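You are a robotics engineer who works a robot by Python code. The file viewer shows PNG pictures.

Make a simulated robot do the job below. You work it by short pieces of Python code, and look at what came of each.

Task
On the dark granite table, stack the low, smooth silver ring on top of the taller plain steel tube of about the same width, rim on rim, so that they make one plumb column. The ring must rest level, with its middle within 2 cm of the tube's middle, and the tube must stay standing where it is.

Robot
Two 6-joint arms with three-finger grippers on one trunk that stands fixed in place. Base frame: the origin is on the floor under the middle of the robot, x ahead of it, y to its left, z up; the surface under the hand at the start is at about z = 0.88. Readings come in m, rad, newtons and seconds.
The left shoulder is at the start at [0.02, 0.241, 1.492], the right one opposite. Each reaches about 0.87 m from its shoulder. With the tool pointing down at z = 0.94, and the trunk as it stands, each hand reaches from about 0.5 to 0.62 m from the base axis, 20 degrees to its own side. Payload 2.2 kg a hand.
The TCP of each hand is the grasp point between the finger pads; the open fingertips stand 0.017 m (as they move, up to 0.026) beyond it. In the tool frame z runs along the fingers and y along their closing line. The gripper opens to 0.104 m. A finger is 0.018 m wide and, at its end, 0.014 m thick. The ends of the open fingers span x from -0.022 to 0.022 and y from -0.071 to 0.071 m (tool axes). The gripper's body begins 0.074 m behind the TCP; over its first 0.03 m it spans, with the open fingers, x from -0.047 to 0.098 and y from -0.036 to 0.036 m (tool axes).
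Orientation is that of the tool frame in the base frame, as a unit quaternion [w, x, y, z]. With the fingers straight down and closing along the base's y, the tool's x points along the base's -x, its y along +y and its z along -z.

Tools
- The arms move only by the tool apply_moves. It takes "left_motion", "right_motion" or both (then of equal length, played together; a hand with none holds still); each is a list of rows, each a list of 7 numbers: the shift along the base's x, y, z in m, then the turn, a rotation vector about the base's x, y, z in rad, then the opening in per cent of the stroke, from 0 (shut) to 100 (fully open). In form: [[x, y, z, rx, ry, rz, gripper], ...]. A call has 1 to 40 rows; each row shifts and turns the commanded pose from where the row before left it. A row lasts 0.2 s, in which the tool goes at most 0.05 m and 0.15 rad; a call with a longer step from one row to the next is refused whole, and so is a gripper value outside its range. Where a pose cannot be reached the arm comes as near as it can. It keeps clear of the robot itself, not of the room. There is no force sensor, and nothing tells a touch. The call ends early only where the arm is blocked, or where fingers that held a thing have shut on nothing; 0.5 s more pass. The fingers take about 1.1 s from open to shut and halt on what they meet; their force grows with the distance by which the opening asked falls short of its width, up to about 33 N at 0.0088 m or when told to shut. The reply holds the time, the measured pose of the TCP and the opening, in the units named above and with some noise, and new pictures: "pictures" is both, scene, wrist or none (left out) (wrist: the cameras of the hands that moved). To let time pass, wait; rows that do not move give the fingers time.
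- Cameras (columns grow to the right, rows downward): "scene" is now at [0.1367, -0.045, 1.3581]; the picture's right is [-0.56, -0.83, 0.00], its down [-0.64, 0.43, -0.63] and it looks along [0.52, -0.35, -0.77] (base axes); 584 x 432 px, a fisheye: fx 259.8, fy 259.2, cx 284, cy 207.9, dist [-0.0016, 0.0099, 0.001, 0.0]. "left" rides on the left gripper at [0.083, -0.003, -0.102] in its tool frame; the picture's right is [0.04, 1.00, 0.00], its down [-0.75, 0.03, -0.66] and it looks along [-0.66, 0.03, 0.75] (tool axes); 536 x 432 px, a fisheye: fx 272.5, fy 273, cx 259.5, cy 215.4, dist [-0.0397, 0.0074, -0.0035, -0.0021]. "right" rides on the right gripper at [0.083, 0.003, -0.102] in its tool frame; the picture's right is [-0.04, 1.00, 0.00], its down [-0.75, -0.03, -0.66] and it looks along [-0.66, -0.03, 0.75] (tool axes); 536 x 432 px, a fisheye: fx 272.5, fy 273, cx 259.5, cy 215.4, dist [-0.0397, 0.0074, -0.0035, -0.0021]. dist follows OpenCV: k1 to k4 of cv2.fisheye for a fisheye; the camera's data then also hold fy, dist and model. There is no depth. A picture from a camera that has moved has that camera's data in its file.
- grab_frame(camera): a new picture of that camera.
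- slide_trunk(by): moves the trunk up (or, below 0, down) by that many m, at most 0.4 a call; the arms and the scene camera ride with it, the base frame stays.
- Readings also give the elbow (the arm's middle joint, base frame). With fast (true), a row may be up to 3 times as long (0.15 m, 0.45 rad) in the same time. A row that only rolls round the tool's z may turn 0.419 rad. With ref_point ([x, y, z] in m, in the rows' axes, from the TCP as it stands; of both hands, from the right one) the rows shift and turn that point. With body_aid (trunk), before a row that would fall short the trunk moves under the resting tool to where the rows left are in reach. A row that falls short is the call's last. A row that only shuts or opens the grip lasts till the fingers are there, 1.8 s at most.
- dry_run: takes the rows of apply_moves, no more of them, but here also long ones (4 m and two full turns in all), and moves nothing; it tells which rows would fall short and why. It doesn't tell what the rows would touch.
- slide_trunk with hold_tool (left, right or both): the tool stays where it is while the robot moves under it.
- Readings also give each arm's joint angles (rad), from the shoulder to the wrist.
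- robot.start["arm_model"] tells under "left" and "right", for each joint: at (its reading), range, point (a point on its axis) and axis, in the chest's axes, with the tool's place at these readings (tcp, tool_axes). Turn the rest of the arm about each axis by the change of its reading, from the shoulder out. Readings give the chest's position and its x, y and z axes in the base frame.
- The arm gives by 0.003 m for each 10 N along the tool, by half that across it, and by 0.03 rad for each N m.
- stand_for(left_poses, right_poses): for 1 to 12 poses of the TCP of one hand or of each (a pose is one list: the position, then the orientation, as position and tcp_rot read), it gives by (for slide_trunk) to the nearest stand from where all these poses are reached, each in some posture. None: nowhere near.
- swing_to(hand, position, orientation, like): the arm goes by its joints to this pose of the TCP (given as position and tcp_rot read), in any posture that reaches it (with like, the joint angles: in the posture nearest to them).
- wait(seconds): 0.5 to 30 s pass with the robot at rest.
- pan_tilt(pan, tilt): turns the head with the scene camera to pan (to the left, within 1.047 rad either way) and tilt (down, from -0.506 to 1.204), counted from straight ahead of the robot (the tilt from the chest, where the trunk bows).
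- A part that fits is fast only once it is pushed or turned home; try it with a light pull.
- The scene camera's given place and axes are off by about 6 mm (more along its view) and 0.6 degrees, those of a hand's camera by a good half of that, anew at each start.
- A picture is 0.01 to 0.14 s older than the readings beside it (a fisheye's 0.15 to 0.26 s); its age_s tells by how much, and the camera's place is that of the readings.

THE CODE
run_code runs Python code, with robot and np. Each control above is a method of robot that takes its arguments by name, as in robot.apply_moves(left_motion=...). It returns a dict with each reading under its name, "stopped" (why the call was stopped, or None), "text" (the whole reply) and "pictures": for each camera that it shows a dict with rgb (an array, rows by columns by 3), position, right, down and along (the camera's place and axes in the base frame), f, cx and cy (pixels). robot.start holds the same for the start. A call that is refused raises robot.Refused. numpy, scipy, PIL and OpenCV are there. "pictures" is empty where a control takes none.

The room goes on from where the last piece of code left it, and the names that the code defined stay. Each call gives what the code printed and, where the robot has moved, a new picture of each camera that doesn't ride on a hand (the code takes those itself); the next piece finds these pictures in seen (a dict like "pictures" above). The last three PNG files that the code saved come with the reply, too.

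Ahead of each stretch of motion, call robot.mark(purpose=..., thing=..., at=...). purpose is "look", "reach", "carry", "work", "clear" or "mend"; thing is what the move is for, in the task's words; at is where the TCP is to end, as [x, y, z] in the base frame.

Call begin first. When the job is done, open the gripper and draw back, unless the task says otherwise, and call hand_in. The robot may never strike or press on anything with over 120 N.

Request:
begin()

```text
The code runs in /workdir/runs/start0.
time_s: 0.0
left_position: [0.5007, 0.2417, 1.0611]
left_tcp_rot: [0.0, 0.0, 1.0, 0.0]
left_gripper_width: 0.1037
left_joint angles: [0.436, 0.0, 0.0, 1.487, 0.0, -1.922, 0.0]
left_elbow: [0.1915, 0.2391, 1.1977]
right_position: [0.4539, -0.4337, 1.0601]
right_tcp_rot: [0.0, -0.001, 1.0, 0.0]
right_gripper_width: 0.104
right_joint angles: [0.316, 0.513, 0.0, 1.511, 0.504, -1.834, -0.031]
right_elbow: [0.1415, -0.4087, 1.2201]
trunk travel left (down, up): [-0.684, 0.058]
chest position: [0.0007, -0.0003, 1.4918]
chest axes: [[1.0, 0.0004, -0.0012], [-0.0004, 1.0, 0.0001], [0.0012, -0.0001, 1.0]]
head pan, tilt: [-0.597, 0.887]
at 0 s; pictures: scene
```

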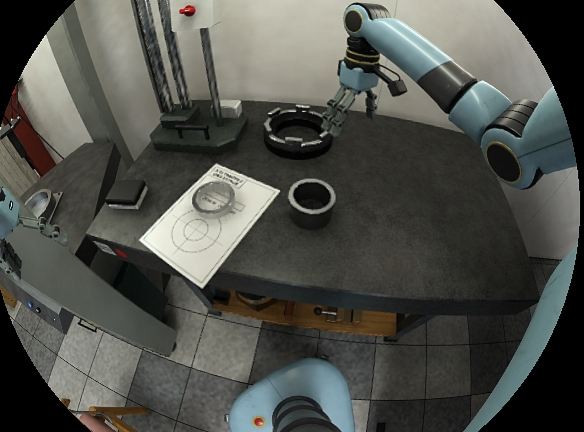

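```python
from PIL import Image
import cv2
s=robot.start
print(s.keys()); print(s['text'])
P=s['pictures']['scene']
print({k:v for k,v in P.items() if k!='rgb'})
def crop(P,box,name,k=4):
    im=Image.fromarray(P['rgb']).crop(box)
    im=im.resize((im.width*k,im.height*k),Image.BICUBIC); im.save(name)
crop(P,(170,150,360,250),'a.png',6)
R=robot.grab_frame(camera='right'); R=R['pictures']['right']
print({k:v for k,v in R.items() if k!='rgb'})
Image.fromarray(R['rgb']).resize((1072,864),Image.BICUBIC).save('r.png')
L=robot.grab_frame(camera='left')['pictures']['left']
Image.fromarray(L['rgb']).resize((1072,864),Image.BICUBIC).save('l.png')
print(s['arm_model'])
```

```text
dict_keys(['stopped', 'text', 'time_s', 'left_position', 'left_tcp_rot', 'left_gripper_width', 'left_joint angles', 'left_elbow', 'right_position', 'right_tcp_rot', 'right_gripper_width', 'right_joint angles', 'right_elbow', 'trunk travel left (down, up)', 'chest position', 'chest axes', 'head pan, tilt', 'pictures', 'arm_model'])
time_s: 0.0
left_position: [0.5007, 0.2417, 1.0611]
left_tcp_rot: [0.0, 0.0, 1.0, 0.0]
left_gripper_width: 0.1037
left_joint angles: [0.436, 0.0, 0.0, 1.487, 0.0, -1.922, 0.0]
left_elbow: [0.1915, 0.2391, 1.1977]
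right_position: [0.4539, -0.4337, 1.0601]
right_tcp_rot: [0.0, -0.001, 1.0, 0.0]
right_gripper_width: 0.104
right_joint angles: [0.316, 0.513, 0.0, 1.511, 0.504, -1.834, -0.031]
right_elbow: [0.1415, -0.4087, 1.2201]
trunk travel left (down, up): [-0.684, 0.058]
chest position: [0.0007, -0.0003, 1.4918]
chest axes: [[1.0, 0.0004, -0.0012], [-0.0004, 1.0, 0.0001], [0.0012, -0.0001, 1.0]]
head pan, tilt: [-0.597, 0.887]
{'position': array([ 0.1367, -0.045 ,  1.3581]), 'right': array([-5.612e-01, -8.277e-01,  1.000e-04]), 'down': array([-0.6414,  0.4348, -0.6321]), 'along': array([ 0.5231, -0.3548, -0.7749]), 'f': 259.8, 'cx': 284.0, 'cy': 207.9, 'fy': 259.2, 'dist': array([-0.0016,  0.0099,  0.001 ,  0.    ]), 'model': 'fisheye', 'age_s': 0.197}
{'position': array([ 0.3718, -0.4313,  1.164 ]), 'right': array([ 0.0405,  0.9991, -0.0015]), 'down': array([ 0.754 , -0.0296,  0.6562]), 'along': array([ 0.6556, -0.0277, -0.7546]), 'f': 272.5, 'cx': 259.5, 'cy': 215.4, 'fy': 273.0, 'dist': array([-0.0397,  0.0074, -0.0035, -0.0021]), 'model': 'fisheye', 'age_s': 0.166}
{'left': {'at': [0.43598, 0.0, 0.0, 1.48685, 0.0, -1.92213, 0.0], 'range': [[-1.15192, 2.96706], [-0.40143, 2.56563], [0.0, 0.0], [0.03491, 2.51327], [-2.86234, 2.86234], [-2.00713, 2.00713], [-3.00197, 3.00197]], 'point': [[0.0194, 0.1703, 0.0002], [0.0194, 0.2413, 0.0002], [0.063, 0.2413, -0.0931], [0.1921, 0.2413, -0.2979], [0.2977, 0.2413, -0.2915], [0.4999, 0.2413, -0.2171], [0.5, 0.2413, -0.2721]], 'axis': [[0.0, -1.0, 0.0001], [0.9063, 0.0, 0.4227], [0.0, 0.0, 0.0], [0.0, -1.0, 0.0001], [-0.9385, 0.0, -0.3452], [0.0, -1.0, 0.0], [-0.0011, 0.0, 1.0]], 'slides': [False, False, False, False, False, False, False], 'tcp': [0.5001, 0.2413, -0.4293], 'tool_axes': [[-1.0, 0.0, -0.0011], [0.0, 1.0, 0.0], [0.0011, 0.0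, -1.0]]}, 'right': {'at': [0.31678, 0.51348, 0.0, 1.51093, 0.50405, -1.83486, -0.03142], 'range': [[-1.15192, 2.96706], [-0.40143, 2.56563], [0.0, 0.0], [0.03491, 2.51327], [-2.86234, 2.86234], [-2.00713, 2.00713], [-3.00197, 3.00197]], 'point': [[0.0194, -0.1701, 0.0003], [0.0194, -0.2411, 0.0003], [0.0474, -0.2916, -0.0849], [0.1416, -0.4096, -0.2743], [0.2459, -0.4275, -0.2734], [0.4537, -0.4339, -0.217], [0.4538, -0.4339, -0.272]], 'axis': [[0.0, -1.0, 0.0001], [-0.9501, 0.0, -0.3118], [0.0, 0.0, 0.0], [-0.1532, -0.871, 0.4667], [0.9647, -0.0294, 0.2618], [-0.0306, -0.9995, 0.0007], [0.0008, -0.0007, -1.0]], 'slides': [False, False, False, False, False, False, False], 'tcp': [0.4539, -0.434, -0.4292], 'tool_axes': [[-1.0, -0.0008, -0.0008], [-0.0008, 1.0, -0.0007], [0.0008, -0.0007, -1.0]]}}
at 0 s; pictures: a.png, r.png, l.png
```

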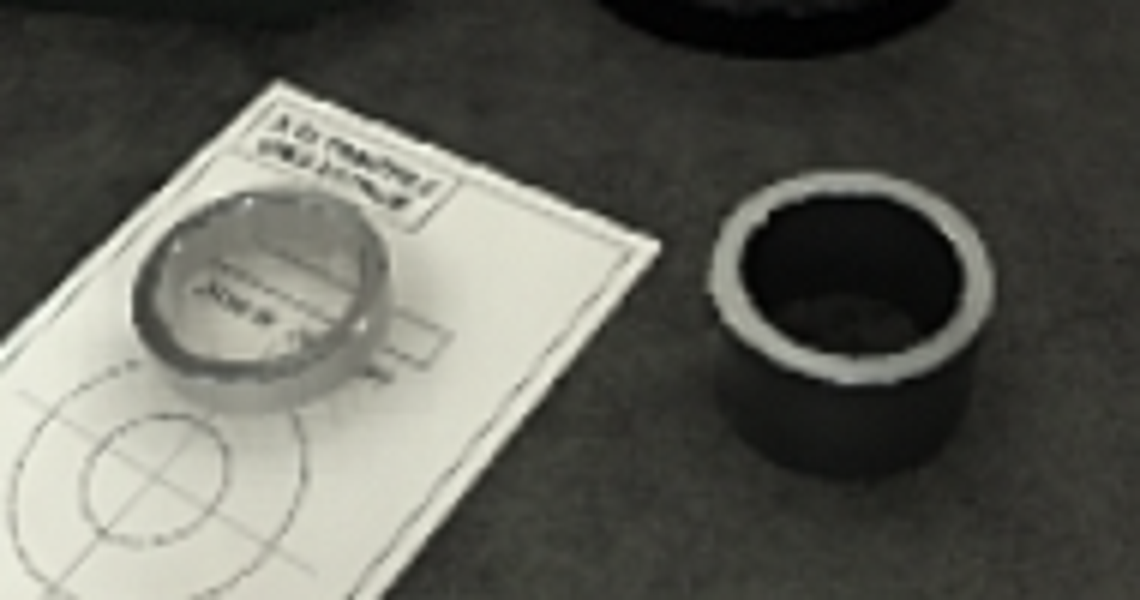

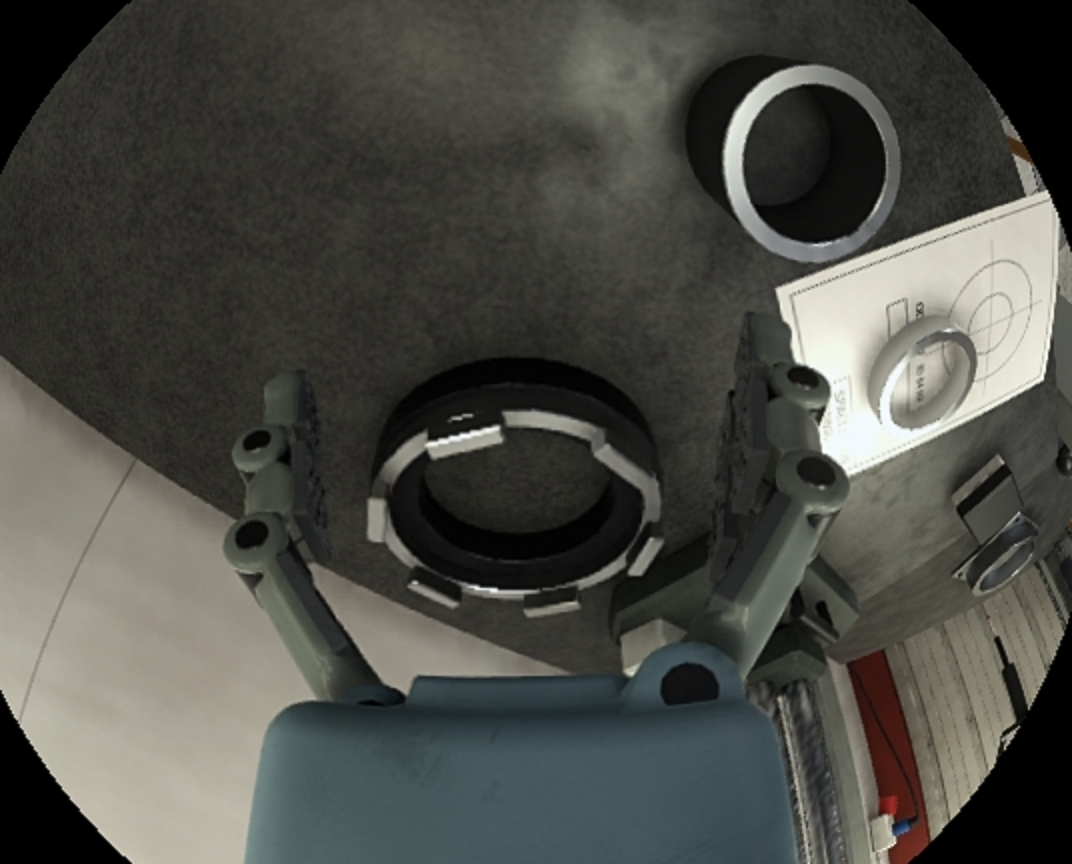

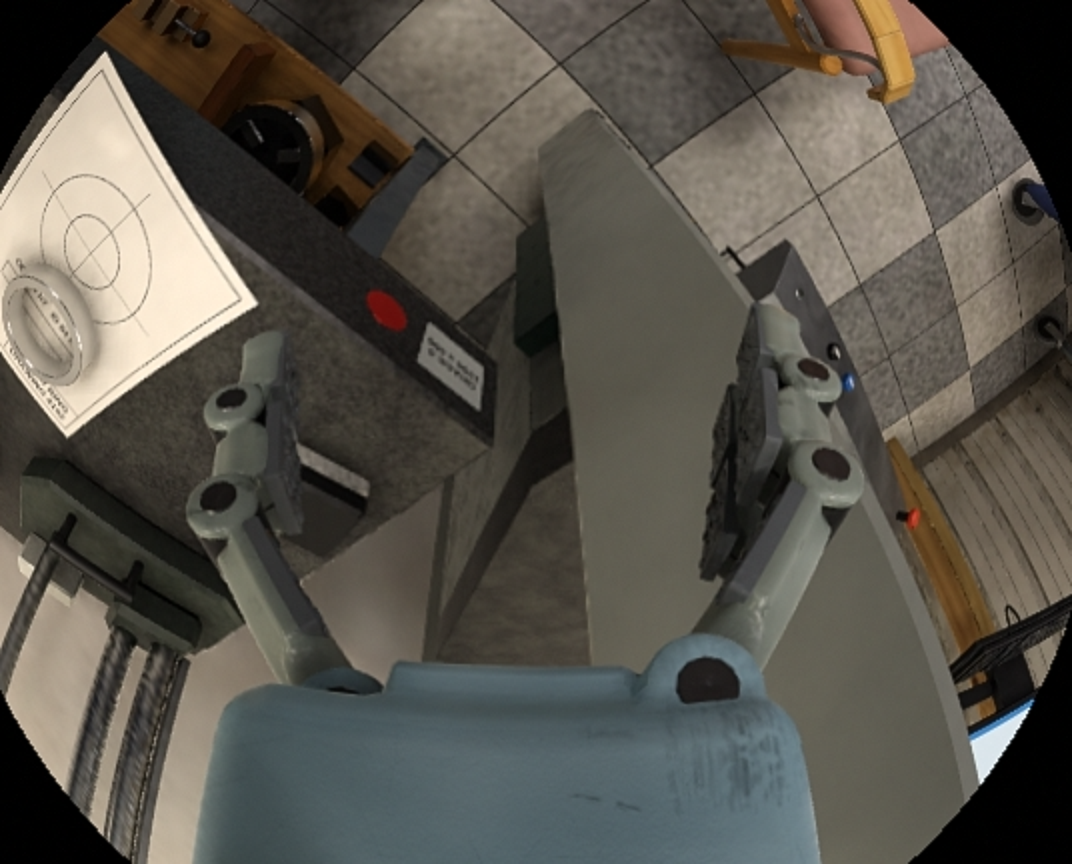

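```python
from scipy.optimize import least_squares
from scipy.spatial.transform import Rotation as Rot
def proj(P,X):
    X=np.atleast_2d(X)-P['position']
    x=X@P['right'];y=X@P['down'];z=X@P['along']
    r=np.hypot(x,y);th=np.arctan2(r,z);k=P['dist']
    td=th*(1+k[0]*th**2+k[1]*th**4+k[2]*th**6+k[3]*th**8)
    return np.c_[P['cx']+P['f']*td*x/r,P['cy']+P['fy']*td*y/r]
def ray(P,u,v):
    a=(u-P['cx'])/P['f'];b=(v-P['cy'])/P['fy'];td=np.hypot(a,b);k=P['dist'];th=td
    for i in range(30):
        th=td/(1+k[0]*th**2+k[1]*th**4+k[2]*th**6+k[3]*th**8)
    d=np.sin(th)*(a/td*P['right']+b/td*P['down'])+np.cos(th)*P['along']
    return d/np.linalg.norm(d)
def onz(P,u,v,z):
    d=ray(P,u,v);return P['position']+d*(z-P['position'][2])/d[2]
def tri(obs):
    A=np.zeros((3,3));b=np.zeros(3)
    for P,u,v in obs:
        d=ray(P,u,v);M=np.eye(3)-np.outer(d,d);A+=M;b+=M@P['position']
    X=np.linalg.solve(A,b)
    return X,[np.round(proj(P,X)[0]-[u,v],1) for P,u,v in obs]
S=P
def c(x,y,x0=170,y0=150,k=6): return (x0+(x+.5)/k-.5,y0+(y+.5)/k-.5)
def h(x,y): return ((x+.5)/2-.5,(y+.5)/2-.5)
print('paper corner near tube',tri([(S,*c(662,243)),(R,*h(777,289))]))
print('paper corner far',tri([(S,*c(277,80)),(L,*h(68,436))]))
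print('paper corner near',tri([(S,203,288),(L,*h(105,53)),(R,*h(1052,192))]))
print('paper corner left',tri([(S,138,239),(L,*h(257,302))]))
print('tube top',tri([(S,*c(852,276)),(R,*h(812,163))]))
print('ring top',tri([(S,*c(261,285)),(R,*h(927,379)),(L,*h(42,329))]))
crop(R,(330,15,500,235),'r.png',5)
crop(L,(0,115,70,210),'l.png',9)
crop(S,(0,130,200,270),'a.png',5)
```

```text
paper corner near tube (array([ 0.50441505, -0.28285149,  0.89005534]), [array([0.2, 0.2]), array([0.1, 0.6])])
paper corner far (array([ 0.69652962, -0.19244133,  0.88080037]), [array([0.6, 2.3]), array([-0.7,  3.5])])
paper corner near (array([ 0.38202756, -0.01367708,  0.8770023 ]), [array([-0.2, -0.7]), array([0.6, 4.1]), array([ 0.9, -3.9])])
paper corner left (array([0.56345035, 0.08015212, 0.88851011]), [array([0.2, 1.8]), array([-1.3,  3.1])])
tube top (array([ 0.41274225, -0.30404587,  0.94214808]), [array([-0.1, -0. ]), array([-0.1, -0.2])])
ring top (array([ 0.56488993, -0.13090915,  0.89732572]), [array([0.8, 2.2]), array([0.3, 0.8]), array([-0.7,  2.9])])
at 0 s; pictures: r.png, l.png, a.png
```

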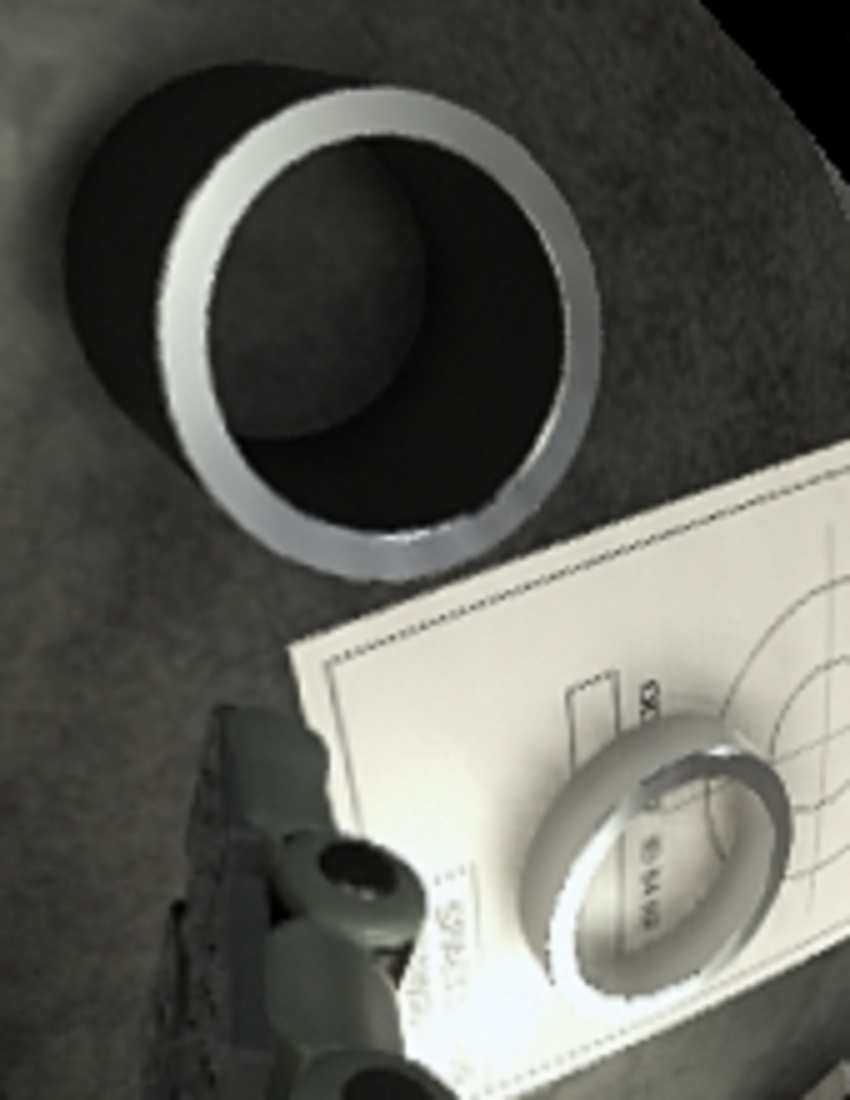

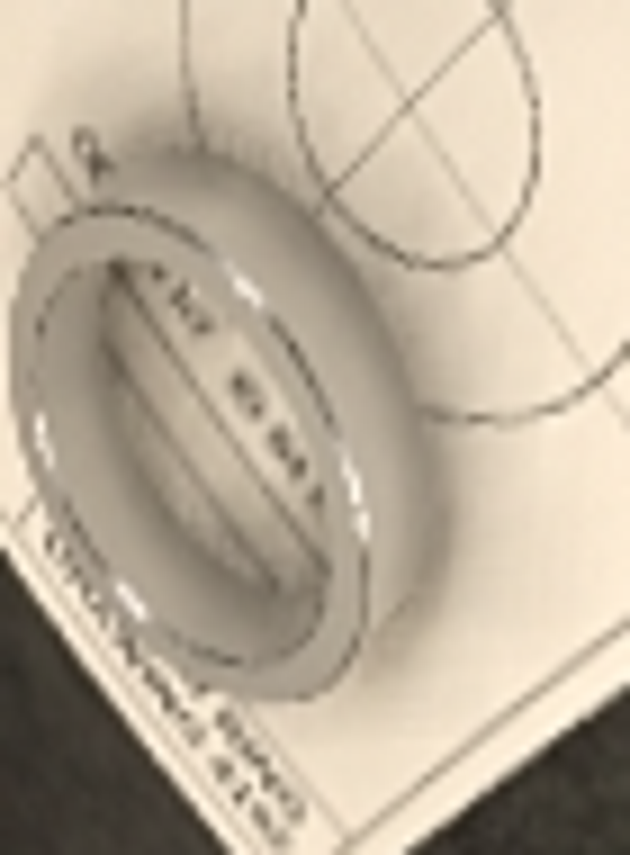

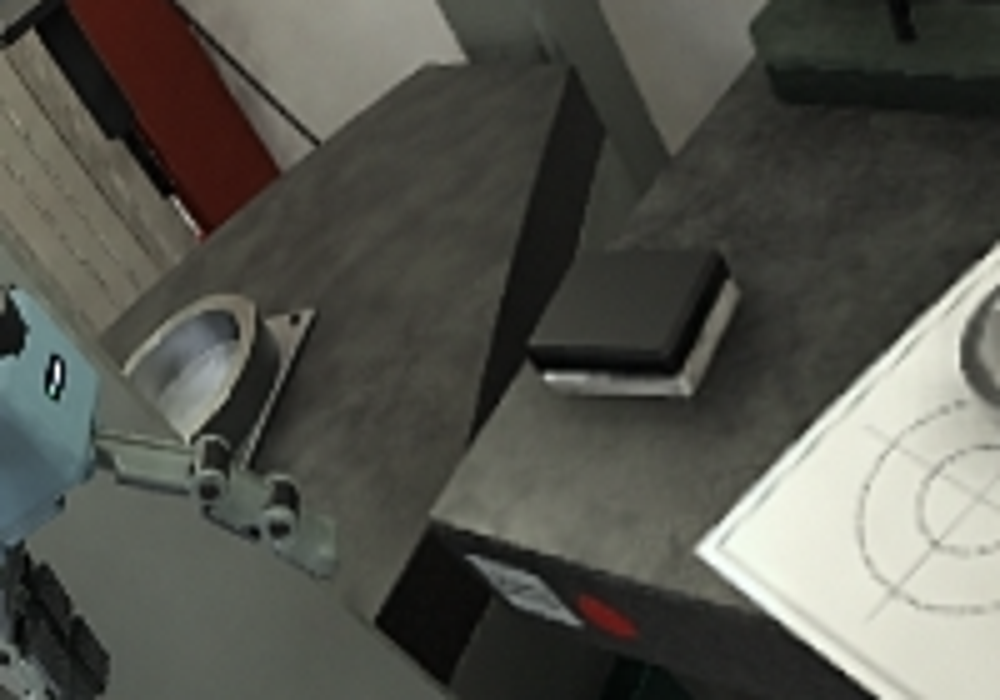

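```python
def cr(x,y): return c(x,y,330,15,5)
def cl(x,y): return c(x,y,0,115,9)
def circ(cx,cy,z,r,n=360):
    t=np.linspace(0,2*np.pi,n);return np.c_[cx+r*np.cos(t),cy+r*np.sin(t),np.full(n,z)]
def fitc(P,pts,z):
    X=np.array([onz(P,u,v,z) for u,v in pts])
    f=least_squares(lambda p:np.hypot(X[:,0]-p[0],X[:,1]-p[1])-p[2],[X[:,0].mean(),X[:,1].mean(),.05])
    return np.round(f.x,4),np.round(np.std(f.fun),4)
tS_o=[c(*p) for p in [(708,275),(850,171),(997,280),(858,384),(750,205),(955,205),(750,353),(960,352)]]
tS_i=[c(*p) for p in [(740,270),(850,192),(963,275),(858,356)]]
tR_o=[cr(*p) for p in [(158,330),(375,87),(602,330),(385,581),(220,160),(535,158),(225,515),(540,508)]]
tR_i=[cr(*p) for p in [(208,330),(375,137),(566,330),(390,530)]]
tR_b=[cr(*p) for p in [(66,265),(240,64),(110,130),(80,340)]]
tS_b=[c(*p) for p in [(850,477),(765,452),(930,447),(722,400),(968,400)]]
rS_o=[c(*p) for p in [(132,305),(280,186),(391,265),(235,384),(175,222),(360,208),(345,343),(160,360)]]
rR_o=[cr(*p) for p in [(718,744),(792,840),(625,1005),(550,935),(620,800),(740,945),(770,770)]]
rL_o=[cl(*p) for p in [(110,207),(12,350),(290,702),(367,580),(245,290),(325,410),(90,600),(180,675)]]
for z in (.93,.94,.95):
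    print(z,'tube S',fitc(S,tS_o,z),fitc(S,tS_i,z),'R',fitc(R,tR_o,z),fitc(R,tR_i,z))
for z in (.87,.88,.89):
    print(z,'tube bot S',fitc(S,tS_b,z),'R',fitc(R,tR_b,z))
for z in (.895,.90,.905,.91):
    print(z,'ring S',fitc(S,rS_o,z),'R',fitc(R,rR_o,z),'L',fitc(L,rL_o,z))
```

```text
0.93 tube S (array([ 0.4217, -0.3136,  0.0537]), np.float64(0.0013)) (array([ 0.4229, -0.3135,  0.0415]), np.float64(0.0003)) R (array([ 0.4165, -0.292 ,  0.0516]), np.float64(0.0002)) (array([ 0.4156, -0.2922,  0.0411]), np.float64(0.0004))
0.94 tube S (array([ 0.4151, -0.3073,  0.0524]), np.float64(0.0013)) (array([ 0.4162, -0.3072,  0.0405]), np.float64(0.0003)) R (array([ 0.4146, -0.2979,  0.0494]), np.float64(0.0002)) (array([ 0.4137, -0.2982,  0.0393]), np.float64(0.0003))
0.95 tube S (array([ 0.4084, -0.301 ,  0.0512]), np.float64(0.0013)) (array([ 0.4096, -0.301 ,  0.0395]), np.float64(0.0003)) R (array([ 0.4127, -0.3039,  0.0472]), np.float64(0.0002)) (array([ 0.4118, -0.3041,  0.0375]), np.float64(0.0003))
0.87 tube bot S (array([ 0.4222, -0.3141,  0.051 ]), np.float64(0.0008)) R (array([ 0.4157, -0.2929,  0.0509]), np.float64(0.0001))
0.88 tube bot S (array([ 0.4163, -0.3086,  0.05  ]), np.float64(0.0008)) R (array([ 0.4142, -0.2976,  0.0492]), np.float64(0.0001))
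0.89 tube bot S (array([ 0.4105, -0.3031,  0.049 ]), np.float64(0.0008)) R (array([ 0.4127, -0.3023,  0.0475]), np.float64(0.0001))
0.895 ring S (array([ 0.5788, -0.1332,  0.0546]), np.float64(0.0005)) R (array([ 0.5694, -0.1222,  0.051 ]), np.float64(0.0013)) L (array([ 0.5654, -0.1376,  0.0525]), np.float64(0.001))
0.9 ring S (array([ 0.5741, -0.1323,  0.054 ]), np.float64(0.0005)) R (array([ 0.5657, -0.128 ,  0.05  ]), np.float64(0.0013)) L (array([ 0.5627, -0.1306,  0.0515]), np.float64(0.001))
0.905 ring S (array([ 0.5693, -0.1313,  0.0534]), np.float64(0.0005)) R (array([ 0.562 , -0.1337,  0.0491]), np.float64(0.0012)) L (array([ 0.5599, -0.1236,  0.0505]), np.float64(0.001))
0.91 ring S (array([ 0.5645, -0.1304,  0.0528]), np.float64(0.0005)) R (array([ 0.5584, -0.1395,  0.0481]), np.float64(0.0012)) L (array([ 0.5572, -0.1166,  0.0495]), np.float64(0.001))
at 0 s; pictures: none, as the robot has not moved
```

```python
p0=np.array(s['right_position'])
way=[[0.565,-0.174,0.975],[0.565,-0.174,0.91],[0.565,-0.174,1.0],[0.413,-0.347,1.01],[0.413,-0.347,0.97],[0.413,-0.347,1.08]]
rows=[];p=p0
for w in way:
    rows.append(list(np.array(w)-p)+[0,0,0,40]);p=np.array(w)
print(robot.dry_run(right_motion=rows)['text'])
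print(robot.stand_for(right_poses=[w+[0,0,1,0] for w in way])['text'])
print('big ring',tri([(S,298,124),(R,*h(515,510))]))
print('gauge base',onz(S,228,152,.883),onz(S,153,150,.883))
```

```text
every row is in reach
by: None
big ring (array([ 0.6461266 , -0.4447474 ,  0.94037364]), [array([1.4, 3. ]), array([0.7, 7.5])])
gauge base [ 0.72907868 -0.2453387   0.883     ] [ 0.90472427 -0.04330883  0.883     ]
at 0 s; pictures: scene
```

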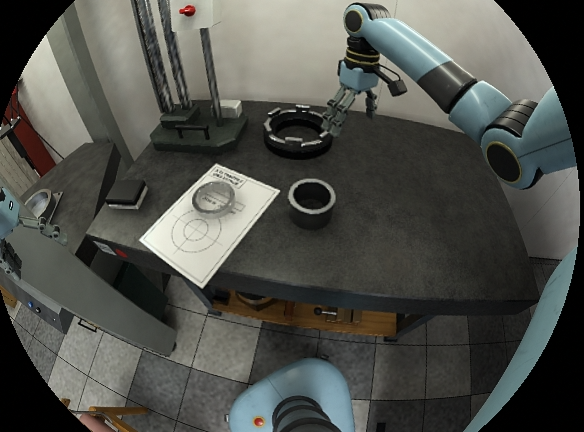

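```python
M=s['arm_model']['right']
def fk(q,ch=np.array(s['chest position']),CA=np.array(s['chest axes'])):
    Rm=np.eye(3);t=np.zeros(3)
    for i in range(7):
        a=np.array(M['axis'][i])
        if not a.any(): continue
        a=a/np.linalg.norm(a);pt=np.array(M['point'][i])
        Ri=Rot.from_rotvec(a*(q[i]-M['at'][i])).as_matrix()
        t=t+Rm@(pt-Ri@pt);Rm=Rm@Ri
    return ch+CA.T@(Rm@np.array(M['tcp'])+t),CA.T@Rm@np.array(M['tool_axes']).T
D=np.diag([-1.,1,-1])
def ik(p,Rt,q0,dz=0):
    def f(q):
        a,b=fk(q);return np.r_[a+[0,0,dz]-p,.3*Rot.from_matrix(b@Rt.T).as_rotvec(),q[2]]
    r=least_squares(f,q0);return r.x,np.abs(r.fun).max()
q=np.array(M['at'])
for w in way:
    q,e=ik(np.array(w),D,q)
    print(w,np.round(q,2),round(e,5),robot.stand_for(right_poses=[w+[0,0,1,0]])['text'])
```

```text
[0.565, -0.174, 0.975] [ 0.66 -0.12  0.    0.84 -0.09 -1.5   0.08] 0.0 by: -0.1
[0.565, -0.174, 0.91] [ 0.84 -0.1   0.    0.29 -0.08 -1.13  0.11] 0.0 by: -0.2
[0.565, -0.174, 1.0] [ 0.64 -0.12  0.    0.94 -0.1  -1.59  0.07] 0.0 by: -0.1
[0.413, -0.347, 1.01] [ 0.15  0.32  0.    1.67  0.32 -1.81  0.03] 0.0 by: 0.0
[0.413, -0.347, 0.97] [ 0.14  0.29  0.    1.56  0.29 -1.7  -0.  ] 0.0 by: 0.0
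[0.413, -0.347, 1.08] [ 0.2   0.37  0.    1.82  0.4  -2.    0.1 ] 0.0 by: 0.0
at 0 s; pictures: scene
```

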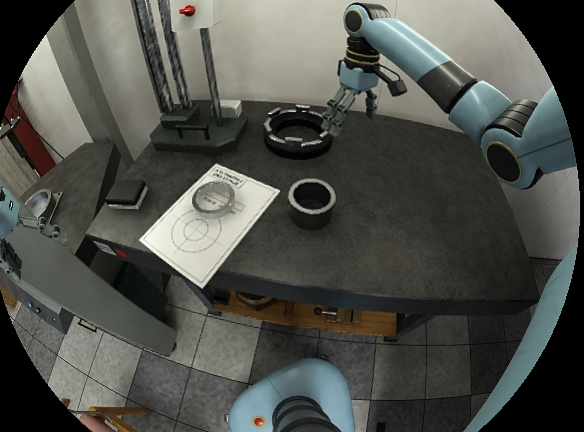

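```python
def avg(cam,n=6):
    Ps=[robot.grab_frame(camera=cam)['pictures'][cam] for i in range(n)]
    P=dict(Ps[0]);P['img']=np.mean([p['rgb'].astype(float) for p in Ps],0);P['rgb']=P['img'].round().astype(np.uint8)
    for k in ('position','right','down','along'): P[k]=np.mean([p[k] for p in Ps],0)
    return P
R0=avg('right');S0=avg('scene');L0=avg('left')
yaw=np.radians(-30);RT=Rot.from_rotvec([0,0,yaw]).as_matrix()@D;ey=RT[:,1];ex=RT[:,0]
ring=np.array([0.564,-0.130,0]);tube=np.array([0.413,-0.302,0])
q=np.array(M['at'])
for w in [ring+[0,0,.975],ring+[0,0,.905],tube+[0,0,1.01],tube+[0,0,.97],tube+[0,0,1.05]]:
    q,e=ik(w-.0434*ey,RT,q);print(np.round(w-.0434*ey,3),np.round(q,2),round(e,5))
def q2R(q): return Rot.from_quat([q[1],q[2],q[3],q[0]]).as_matrix()
cmd={'p':p0.copy(),'R':q2R(s['right_tcp_rot']),'g':100.}
def sm(t): return t*t*(3-2*t)
def plan(p,Rt=None,g=None,n=8,ctrl=None):
    Rt=cmd['R'] if Rt is None else Rt;g=cmd['g'] if g is None else g
    pts=[cmd['p']]+[np.array(x,float) for x in (ctrl or [])]+[np.array(p,float)]
    def bez(t):
        a=list(pts)
        while len(a)>1:a=[(1-t)*x+t*y for x,y in zip(a[:-1],a[1:])]
        return a[0]
    rv=Rot.from_matrix(Rt@cmd['R'].T).as_rotvec();T=sm(np.linspace(0,1,n+1))
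    return [[float(x) for x in np.r_[bez(b)-bez(a),rv*(b-a),cmd['g']+(g-cmd['g'])*b]] for a,b in zip(T[:-1],T[1:])],(np.array(p,float),Rt,g)
def go(*a,**k):
    global last
    rows,(p,Rt,g)=plan(*a,**k)
    last=robot.apply_moves(right_motion=rows)
    cmd.update(p=p,R=Rt,g=g);print(last['stopped']);print(last['text'])
pre=ring-.0434*ey+[0,0,.975]
rows,_=plan(pre,RT,40,12,[pre+[0,0,.08]])
d=robot.dry_run(right_motion=rows)['text'];print(d,max(np.linalg.norm(r[:3]) for r in rows))
if 'every row is in reach' in d:
    robot.mark(purpose='reach',thing='low silver ring',at=[float(x) for x in pre])
    go(pre,RT,40,13,[pre+[0,0,.08]])
    R1=avg('right');Image.fromarray(R1['rgb']).resize((1072,864),Image.BICUBIC).save('r.png')
```

```text
[ 0.542 -0.168  0.975] [ 0.56 -0.14 -0.    1.   -0.12 -1.56  0.6 ] 0.0
[ 0.542 -0.168  0.905] [ 0.65 -0.12 -0.    0.62 -0.1  -1.27  0.63] 0.0
[ 0.391 -0.34   1.01 ] [ 0.08  0.32  0.    1.75  0.33 -1.83  0.58] 0.0
[ 0.391 -0.34   0.97 ] [ 0.07  0.29  0.    1.65  0.29 -1.71  0.55] 0.0
[ 0.391 -0.34   1.05 ] [ 0.11  0.35 -0.    1.85  0.37 -1.94  0.62] 0.0
every row is in reach 0.045965744560714054
None
time_s: 3.1
left_position: [0.5011, 0.2417, 1.0606]
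left_tcp_rot: [-0.001, 0.0, 1.0, 0.0]
left_gripper_width: 0.1037
left_joint angles: [0.436, 0.0, 0.0, 1.484, 0.0, -1.922, 0.0]
left_elbow: [0.1929, 0.2448, 1.1959]
right_position: [0.5417, -0.1695, 0.9766]
right_tcp_rot: [0.001, 0.259, 0.966, -0.002]
right_gripper_width: 0.0426
right_joint angles: [0.56, -0.136, 0.0, 1.007, -0.119, -1.569, 0.597]
right_elbow: [0.2261, -0.1932, 1.2197]
right joints allow a turn about the tool's z of: [2.269, -3.491]
trunk travel left (down, up): [-0.684, 0.058]
chest position: [0.0007, -0.0002, 1.4918]
chest axes: [[1.0, 0.0, -0.0012], [0.0, 1.0, 0.0], [0.0012, 0.0, 1.0]]
head pan, tilt: [-0.597, 0.887]
at 3 s; pictures: scene, r.png
```

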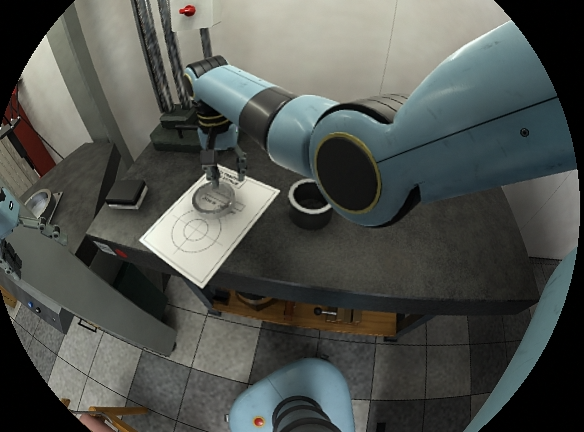

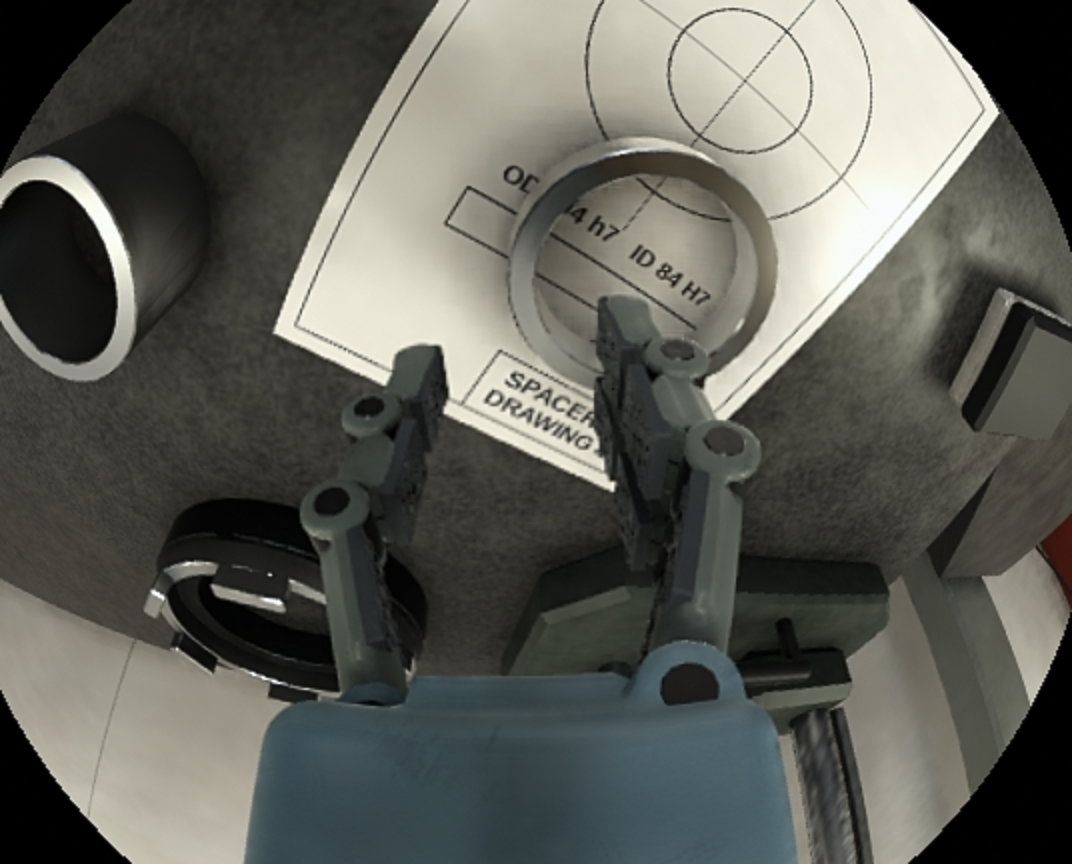

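```python
crop(R1,(210,20,410,220),'a.png',5)
crop(R0,(380,85,536,245),'b.png',6)
crop(R1,(0,45,160,205),'c.png',6)
print({k:R1[k] for k in ('position','right','down','along')})
```

```text
{'position': array([ 0.4731, -0.125 ,  1.0787]), 'right': array([ 0.5361,  0.8441, -0.0012]), 'down': array([ 0.6357, -0.4028,  0.6585]), 'along': array([ 0.5554, -0.3538, -0.7526])}
at 3 s; pictures: a.png, b.png, c.png
```

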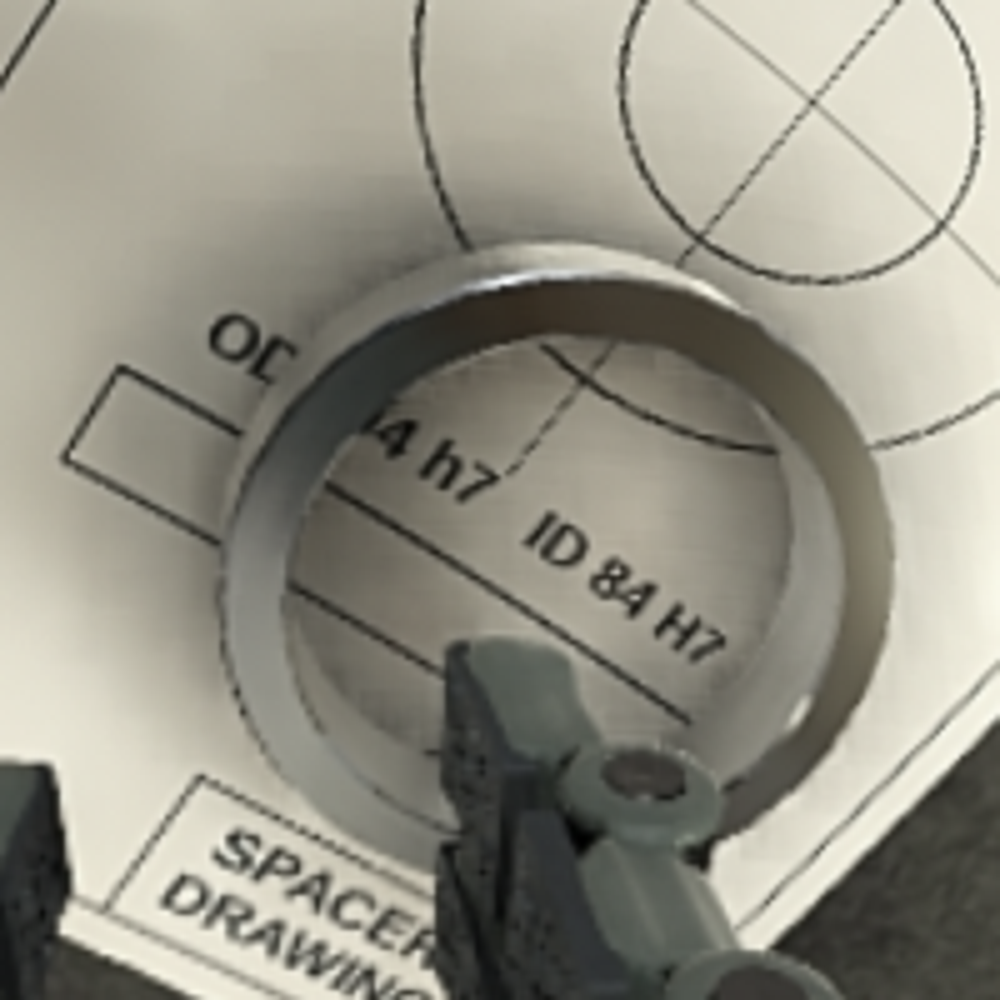

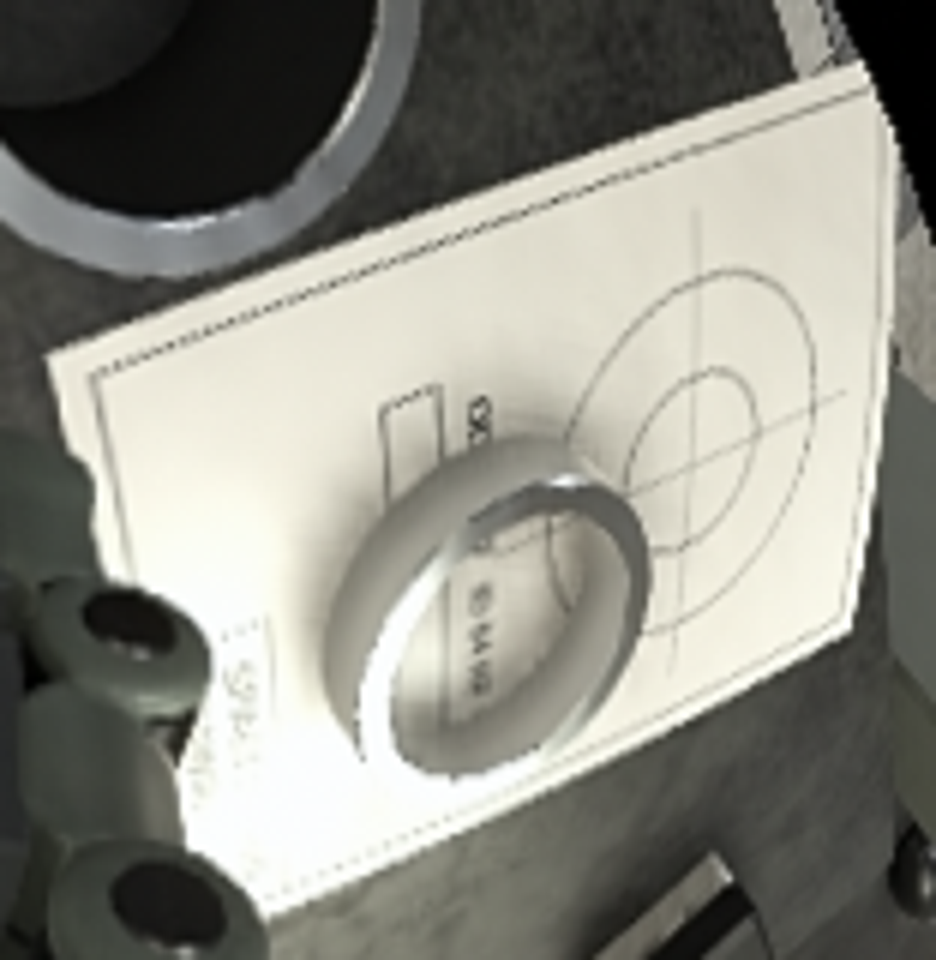

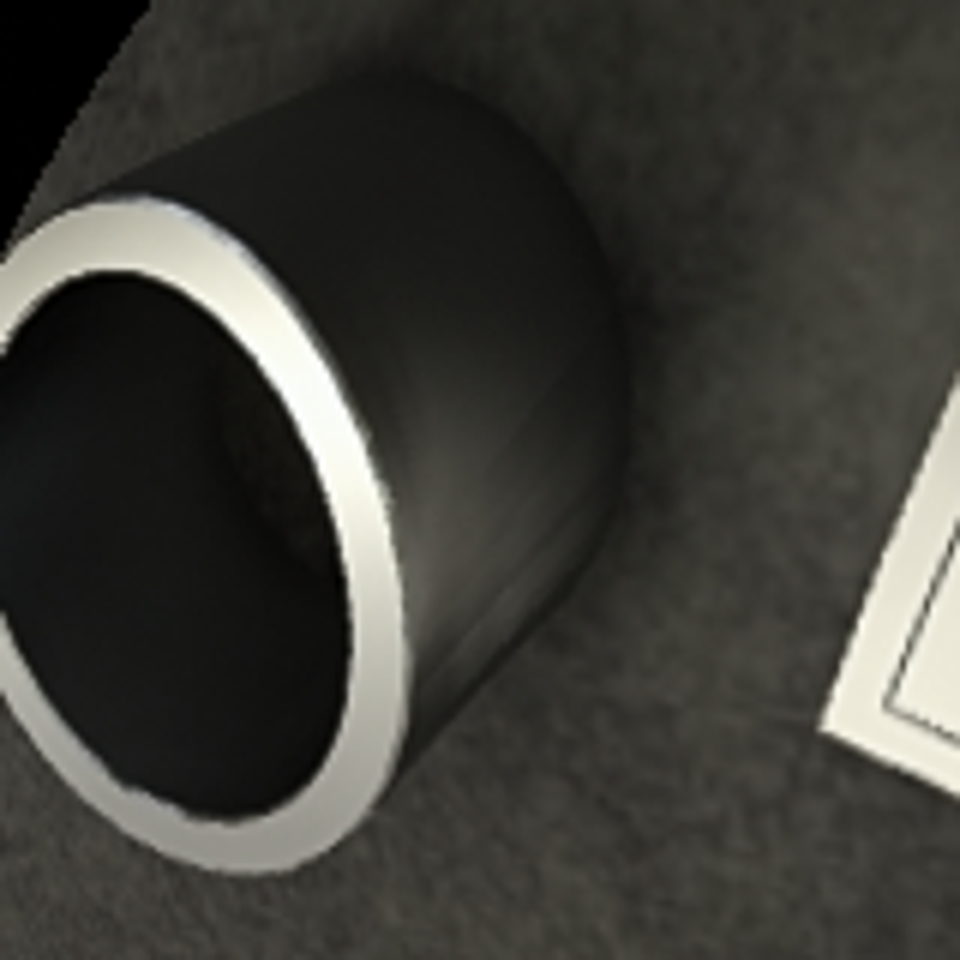

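```python
a1=lambda x,y:c(x,y,210,20,5);b0=lambda x,y:c(x,y,380,85,6);c1=lambda x,y:c(x,y,0,45,6)
V={'S0':(S0,0),'R0':(R0,1),'R1':(R1,1),'L0':(L0,2)}
pts={
'cornerA':{'S0':c(662,243),'R0':b0(45,357),'R1':c1(818,729)},
'frameA':{'R0':b0(91,376),'R1':c1(886,706)},
'cross':{'R0':b0(692,463),'R1':a1(813,100),'S0':c(156,481),'L0':cl(408,103)},
'rect1':{'R0':b0(380,408),'R1':a1(63,459),'S0':c(430,366),'L0':cl(4,186)},
'rect2':{'R0':b0(439,384),'R1':a1(120,367),'S0':c(453,329),'L0':cl(38,134)},
'cornerC':{'R0':b0(851,631),'R1':h(1000,113),'L0':h(258,303),'S0':(138,239)},
'cornerB':{'S0':c(277,80),'L0':h(68,436)},
'cornerD':{'S0':(203,288),'L0':h(105,53)}}
cir=[('S0','ti',tS_i),('R0','to',tR_o),('R0','ti',tR_i),('R0','tb',tR_b),('S0','tb',tS_b),('S0','to',tS_o[:4]),
('R0','tib',[cr(*p) for p in [(428,265),(280,439),(385,385),(410,185)]]),
('R1','to',[c1(*p) for p in [(135,195),(250,250),(355,405),(411,650),(380,795),(255,875),(100,820),(30,228)]]),
('R1','ti',[c1(*p) for p in [(115,270),(230,325),(315,460),(354,640),(320,770),(225,823),(70,730),(30,312)]]),
('R1','tb',[c1(*p) for p in [(632,390),(590,240),(500,115),(612,520)]]),
('S0','ro',rS_o),('L0','ro',rL_o),('R0','ro',[b0(*p) for p in [(565,474),(653,580),(357,712),(632,503),(610,690),(400,598)]]),
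('R1','ro',[a1(*p) for p in [(222,600),(560,272),(893,580),(340,352),(760,325),(830,745),(270,770),(258,455),(865,450)]]),
('R1','ri',[a1(*p) for p in [(283,600),(570,335),(843,580),(400,393),(740,385),(790,735),(345,765),(325,470)]]),
('R1','rb',[a1(*p) for p in [(540,240),(470,250),(680,266),(240,436),(295,355)]]),
('R0','rb',[b0(*p) for p in [(323,650),(385,510),(445,460),(530,433)]]),
('R1','rib',[a1(*p) for p in [(793,530),(778,452),(770,635),(690,724)]])]
def adj(P,m):
    Q=dict(P);A=np.c_[P['right'],P['down'],P['along']];U,_,W=np.linalg.svd(A);A=U@W
    Q['position']=P['position']+A@m[:3];B=A@Rot.from_rotvec(m[3:]).as_matrix()
    Q['right'],Q['down'],Q['along']=B.T;return Q
names=list(pts)
def circs(x):
    zt,tx,ty,th,to,ti,rx,ry,rh,ro,ri=x[:11]
    return {'to':(tx,ty,zt+th,to),'ti':(tx,ty,zt+th,ti),'tb':(tx,ty,zt,to),'tib':(tx,ty,zt,ti),'ro':(rx,ry,zt+rh,ro),'ri':(rx,ry,zt+rh,ri),'rb':(rx,ry,zt,ro),'rib':(rx,ry,zt,ri)}
def cres(P,C,uv):
    uv=np.array(uv);X=np.array([onz(P,u,v,C[2]) for u,v in uv]);t=np.arctan2(X[:,1]-C[1],X[:,0]-C[0])
    f=lambda t:proj(P,np.c_[C[0]+C[3]*np.cos(t),C[1]+C[3]*np.sin(t),np.full(len(t),C[2])])
    a=f(t);d=f(t+1e-3)-a;d/=np.linalg.norm(d,axis=1)[:,None];e=uv-a
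    return e[:,0]*d[:,1]-e[:,1]*d[:,0]
def cams(x):
    m=x[11:29].reshape(3,6);return {k:adj(P,m[i]) for k,(P,i) in V.items()}
def res(x):
    m=x[11:29].reshape(3,6);K=cams(x);C=circs(x);r=[]
    r+=list((m/np.array([[.004]*3+[.007]*3,[.0022]*3+[.004]*3,[.0022]*3+[.004]*3])).ravel())
    for i,n in enumerate(names):
        for k,uv in pts[n].items(): r+=list((proj(K[k],np.r_[x[29+2*i:31+2*i],x[0]])[0]-uv)/.5)
    for k,n,uv in cir: r+=list(cres(K[k],C[n],uv)/.6)
    return np.array(r)
x0=np.r_[.883,.413,-.302,.06,.049,.039,.564,-.13,.02,.05,.041,np.zeros(18),np.concatenate([onz(V[list(pts[n])[0]][0],*list(pts[n].values())[0],.883)[:2] for n in names])]
F=least_squares(res,x0,x_scale=.001,loss='soft_l1');X=F.x
sd=np.sqrt(np.diag(np.linalg.inv(F.jac.T@F.jac)))
np.set_printoptions(suppress=True,precision=4)
print(X[:11]);print(sd[:11]);print(X[11:29].reshape(3,6));print(np.std(F.fun),np.abs(F.fun).max())
PP=dict(zip(names,X[29:].reshape(-1,2)));print(PP)
print(np.linalg.norm(PP['cornerA']-PP['cornerB']),np.linalg.norm(PP['cornerA']-PP['cornerD']),np.linalg.norm(PP['cornerC']-PP['cornerB']))
```

```text
[ 0.8798  0.4104 -0.3013  0.0584  0.0496  0.04    0.5636 -0.132   0.0216
  0.0517  0.0425]
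[0.0028 0.0018 0.0016 0.0005 0.0002 0.0002 0.0016 0.0014 0.0005 0.0003
 0.0002]
[[-0.0016  0.0019  0.0118 -0.0081  0.0024  0.0067]
 [-0.0048 -0.0035 -0.0024 -0.0014  0.002   0.0005]
 [-0.0005  0.0018 -0.0004 -0.0023 -0.0016  0.0001]]
1.682320715161549 12.54815457590928
{'cornerA': array([ 0.504 , -0.2829]), 'frameA': array([ 0.5079, -0.2706]), 'cross': array([ 0.5147, -0.0599]), 'rect1': array([ 0.5101, -0.1875]), 'rect2': array([ 0.5025, -0.1719]), 'cornerC': array([0.5674, 0.0765]), 'cornerB': array([ 0.6927, -0.1924]), 'cornerD': array([ 0.3771, -0.0145])}
0.20920028073042285 0.2968863529088266 0.2966244523592156
at 3 s; pictures: none, as the robot has not moved
```

```python
K=cams(X);C=circs(X)
for n in names: print(n,{k:np.round(proj(K[k],np.r_[PP[n],X[0]])[0]-uv,1) for k,uv in pts[n].items()})
for k,n,uv in cir: print(k,n,np.round(cres(K[k],C[n],uv),1))
g=robot.grab_frame(camera='right');print(g['text'])
from PIL import ImageDraw
def overlay(P,curves,box,name,k=5):
    im=Image.fromarray(P['rgb']).crop(box);im=im.resize((im.width*k,im.height*k),Image.BICUBIC);d=ImageDraw.Draw(im)
    for uv,col in curves:
        for u,v in uv:
            x=(u-box[0]+.5)*k;y=(v-box[1]+.5)*k;d.ellipse([x-1.5,y-1.5,x+1.5,y+1.5],fill=col)
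    im.save(name)
def tips(p,Rt,w,z=.0255):
    T=[[x,-w/2,z] for x in np.linspace(-.009,.009,10)]+[[x,w/2,z] for x in np.linspace(-.022,.022,23)]+[[.009,-w/2-y,z] for y in np.linspace(0,.014,8)]+[[.022,w/2+y,z] for y in np.linspace(0,.014,8)]
    return np.array(p)+np.array(T)@Rt.T
T=tips(last['right_position'],q2R(last['right_tcp_rot']),.0426)
overlay(R1,[(proj(R1,T),'red'),(proj(K['R1'],T),'lime')],(160,120,380,300),'a.png',5)
S1=avg('scene');S1a=adj(S1,X[11:17])
overlay(S1,[(proj(S1,T),'red'),(proj(S1a,T),'lime')],(180,130,280,230),'b.png',9)
L1=avg('left');L1a=adj(L1,X[23:29])
Image.fromarray(L1['rgb']).save('c.png')
```

```text
cornerA {'S0': array([ 0.2, -0. ]), 'R0': array([ 0.4, -0.1]), 'R1': array([-0. ,  0.3])}
frameA {'R0': array([ 0.4, -0. ]), 'R1': array([-0.1,  0.2])}
cross {'R0': array([ 0.2, -0.1]), 'R1': array([ 0. , -0.1]), 'S0': array([ 0.1, -0.5]), 'L0': array([0., 0.])}
rect1 {'R0': array([0.5, 0. ]), 'R1': array([0., 0.]), 'S0': array([ 3.7, -5. ]), 'L0': array([ 0.4, -0.1])}
rect2 {'R0': array([-0.1,  0.2]), 'R1': array([-0.2, -0.1]), 'S0': array([-4.4,  6.3]), 'L0': array([-0.2,  0.3])}
cornerC {'R0': array([ 0.1, -0.2]), 'R1': array([0.1, 0. ]), 'L0': array([-0. ,  0.3]), 'S0': array([0.3, 0.8])}
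cornerB {'S0': array([-0.2,  0.4]), 'L0': array([-0.6,  0.3])}
cornerD {'S0': array([-0.2, -0.1]), 'L0': array([-0.2, -0.1])}
S0 ti [0.1 0.4 0.2 0.4]
R0 to [ 0.1  0.2 -0.1 -0.1  0.3 -0.3 -0.6 -0.4]
R0 ti [-0.   0.1 -0.   1.2]
R0 tb [ 0.2  0.  -0.2  0.1]
S0 tb [ 0.3  0.6  0.9  1.  -0.2]
S0 to [-0.7 -0.  -0.9 -0.5]
R0 tib [-0.5  0.1  0.5 -1.9]
R1 to [-0.2 -0.6 -0.   0.3  0.2  0.  -1.  -0.1]
R1 ti [-0.  -0.3  0.1 -0.1 -0.2 -0.7  0.5  0.3]
R1 tb [0.  1.3 0.4 0. ]
S0 ro [-0.3  0.4 -0.5 -0.5 -0.2  0.1 -0.1 -0.5]
L0 ro [-0.   0.5 -0.1 -0.   0.5  0.2 -0.9 -0.1]
R0 ro [-0.8 -0.2 -0.2 -0.3  0.4  0.1]
R1 ro [ 0.8  0.2  0.3 -0.5  0.2  0.8 -0.7  0.2  0.9]
R1 ri [ 0.1  0.  -0.3  0.2  0.  -0.8  0.2  0.1]
R1 rb [-0.4 -0.1 -1.  -0.5  0.2]
R0 rb [0.3 0.1 0.5 0.2]
R1 rib [ 0.2  0.4 -0.4 -0.1]
taken
at 3 s; pictures: a.png, b.png, c.png
```

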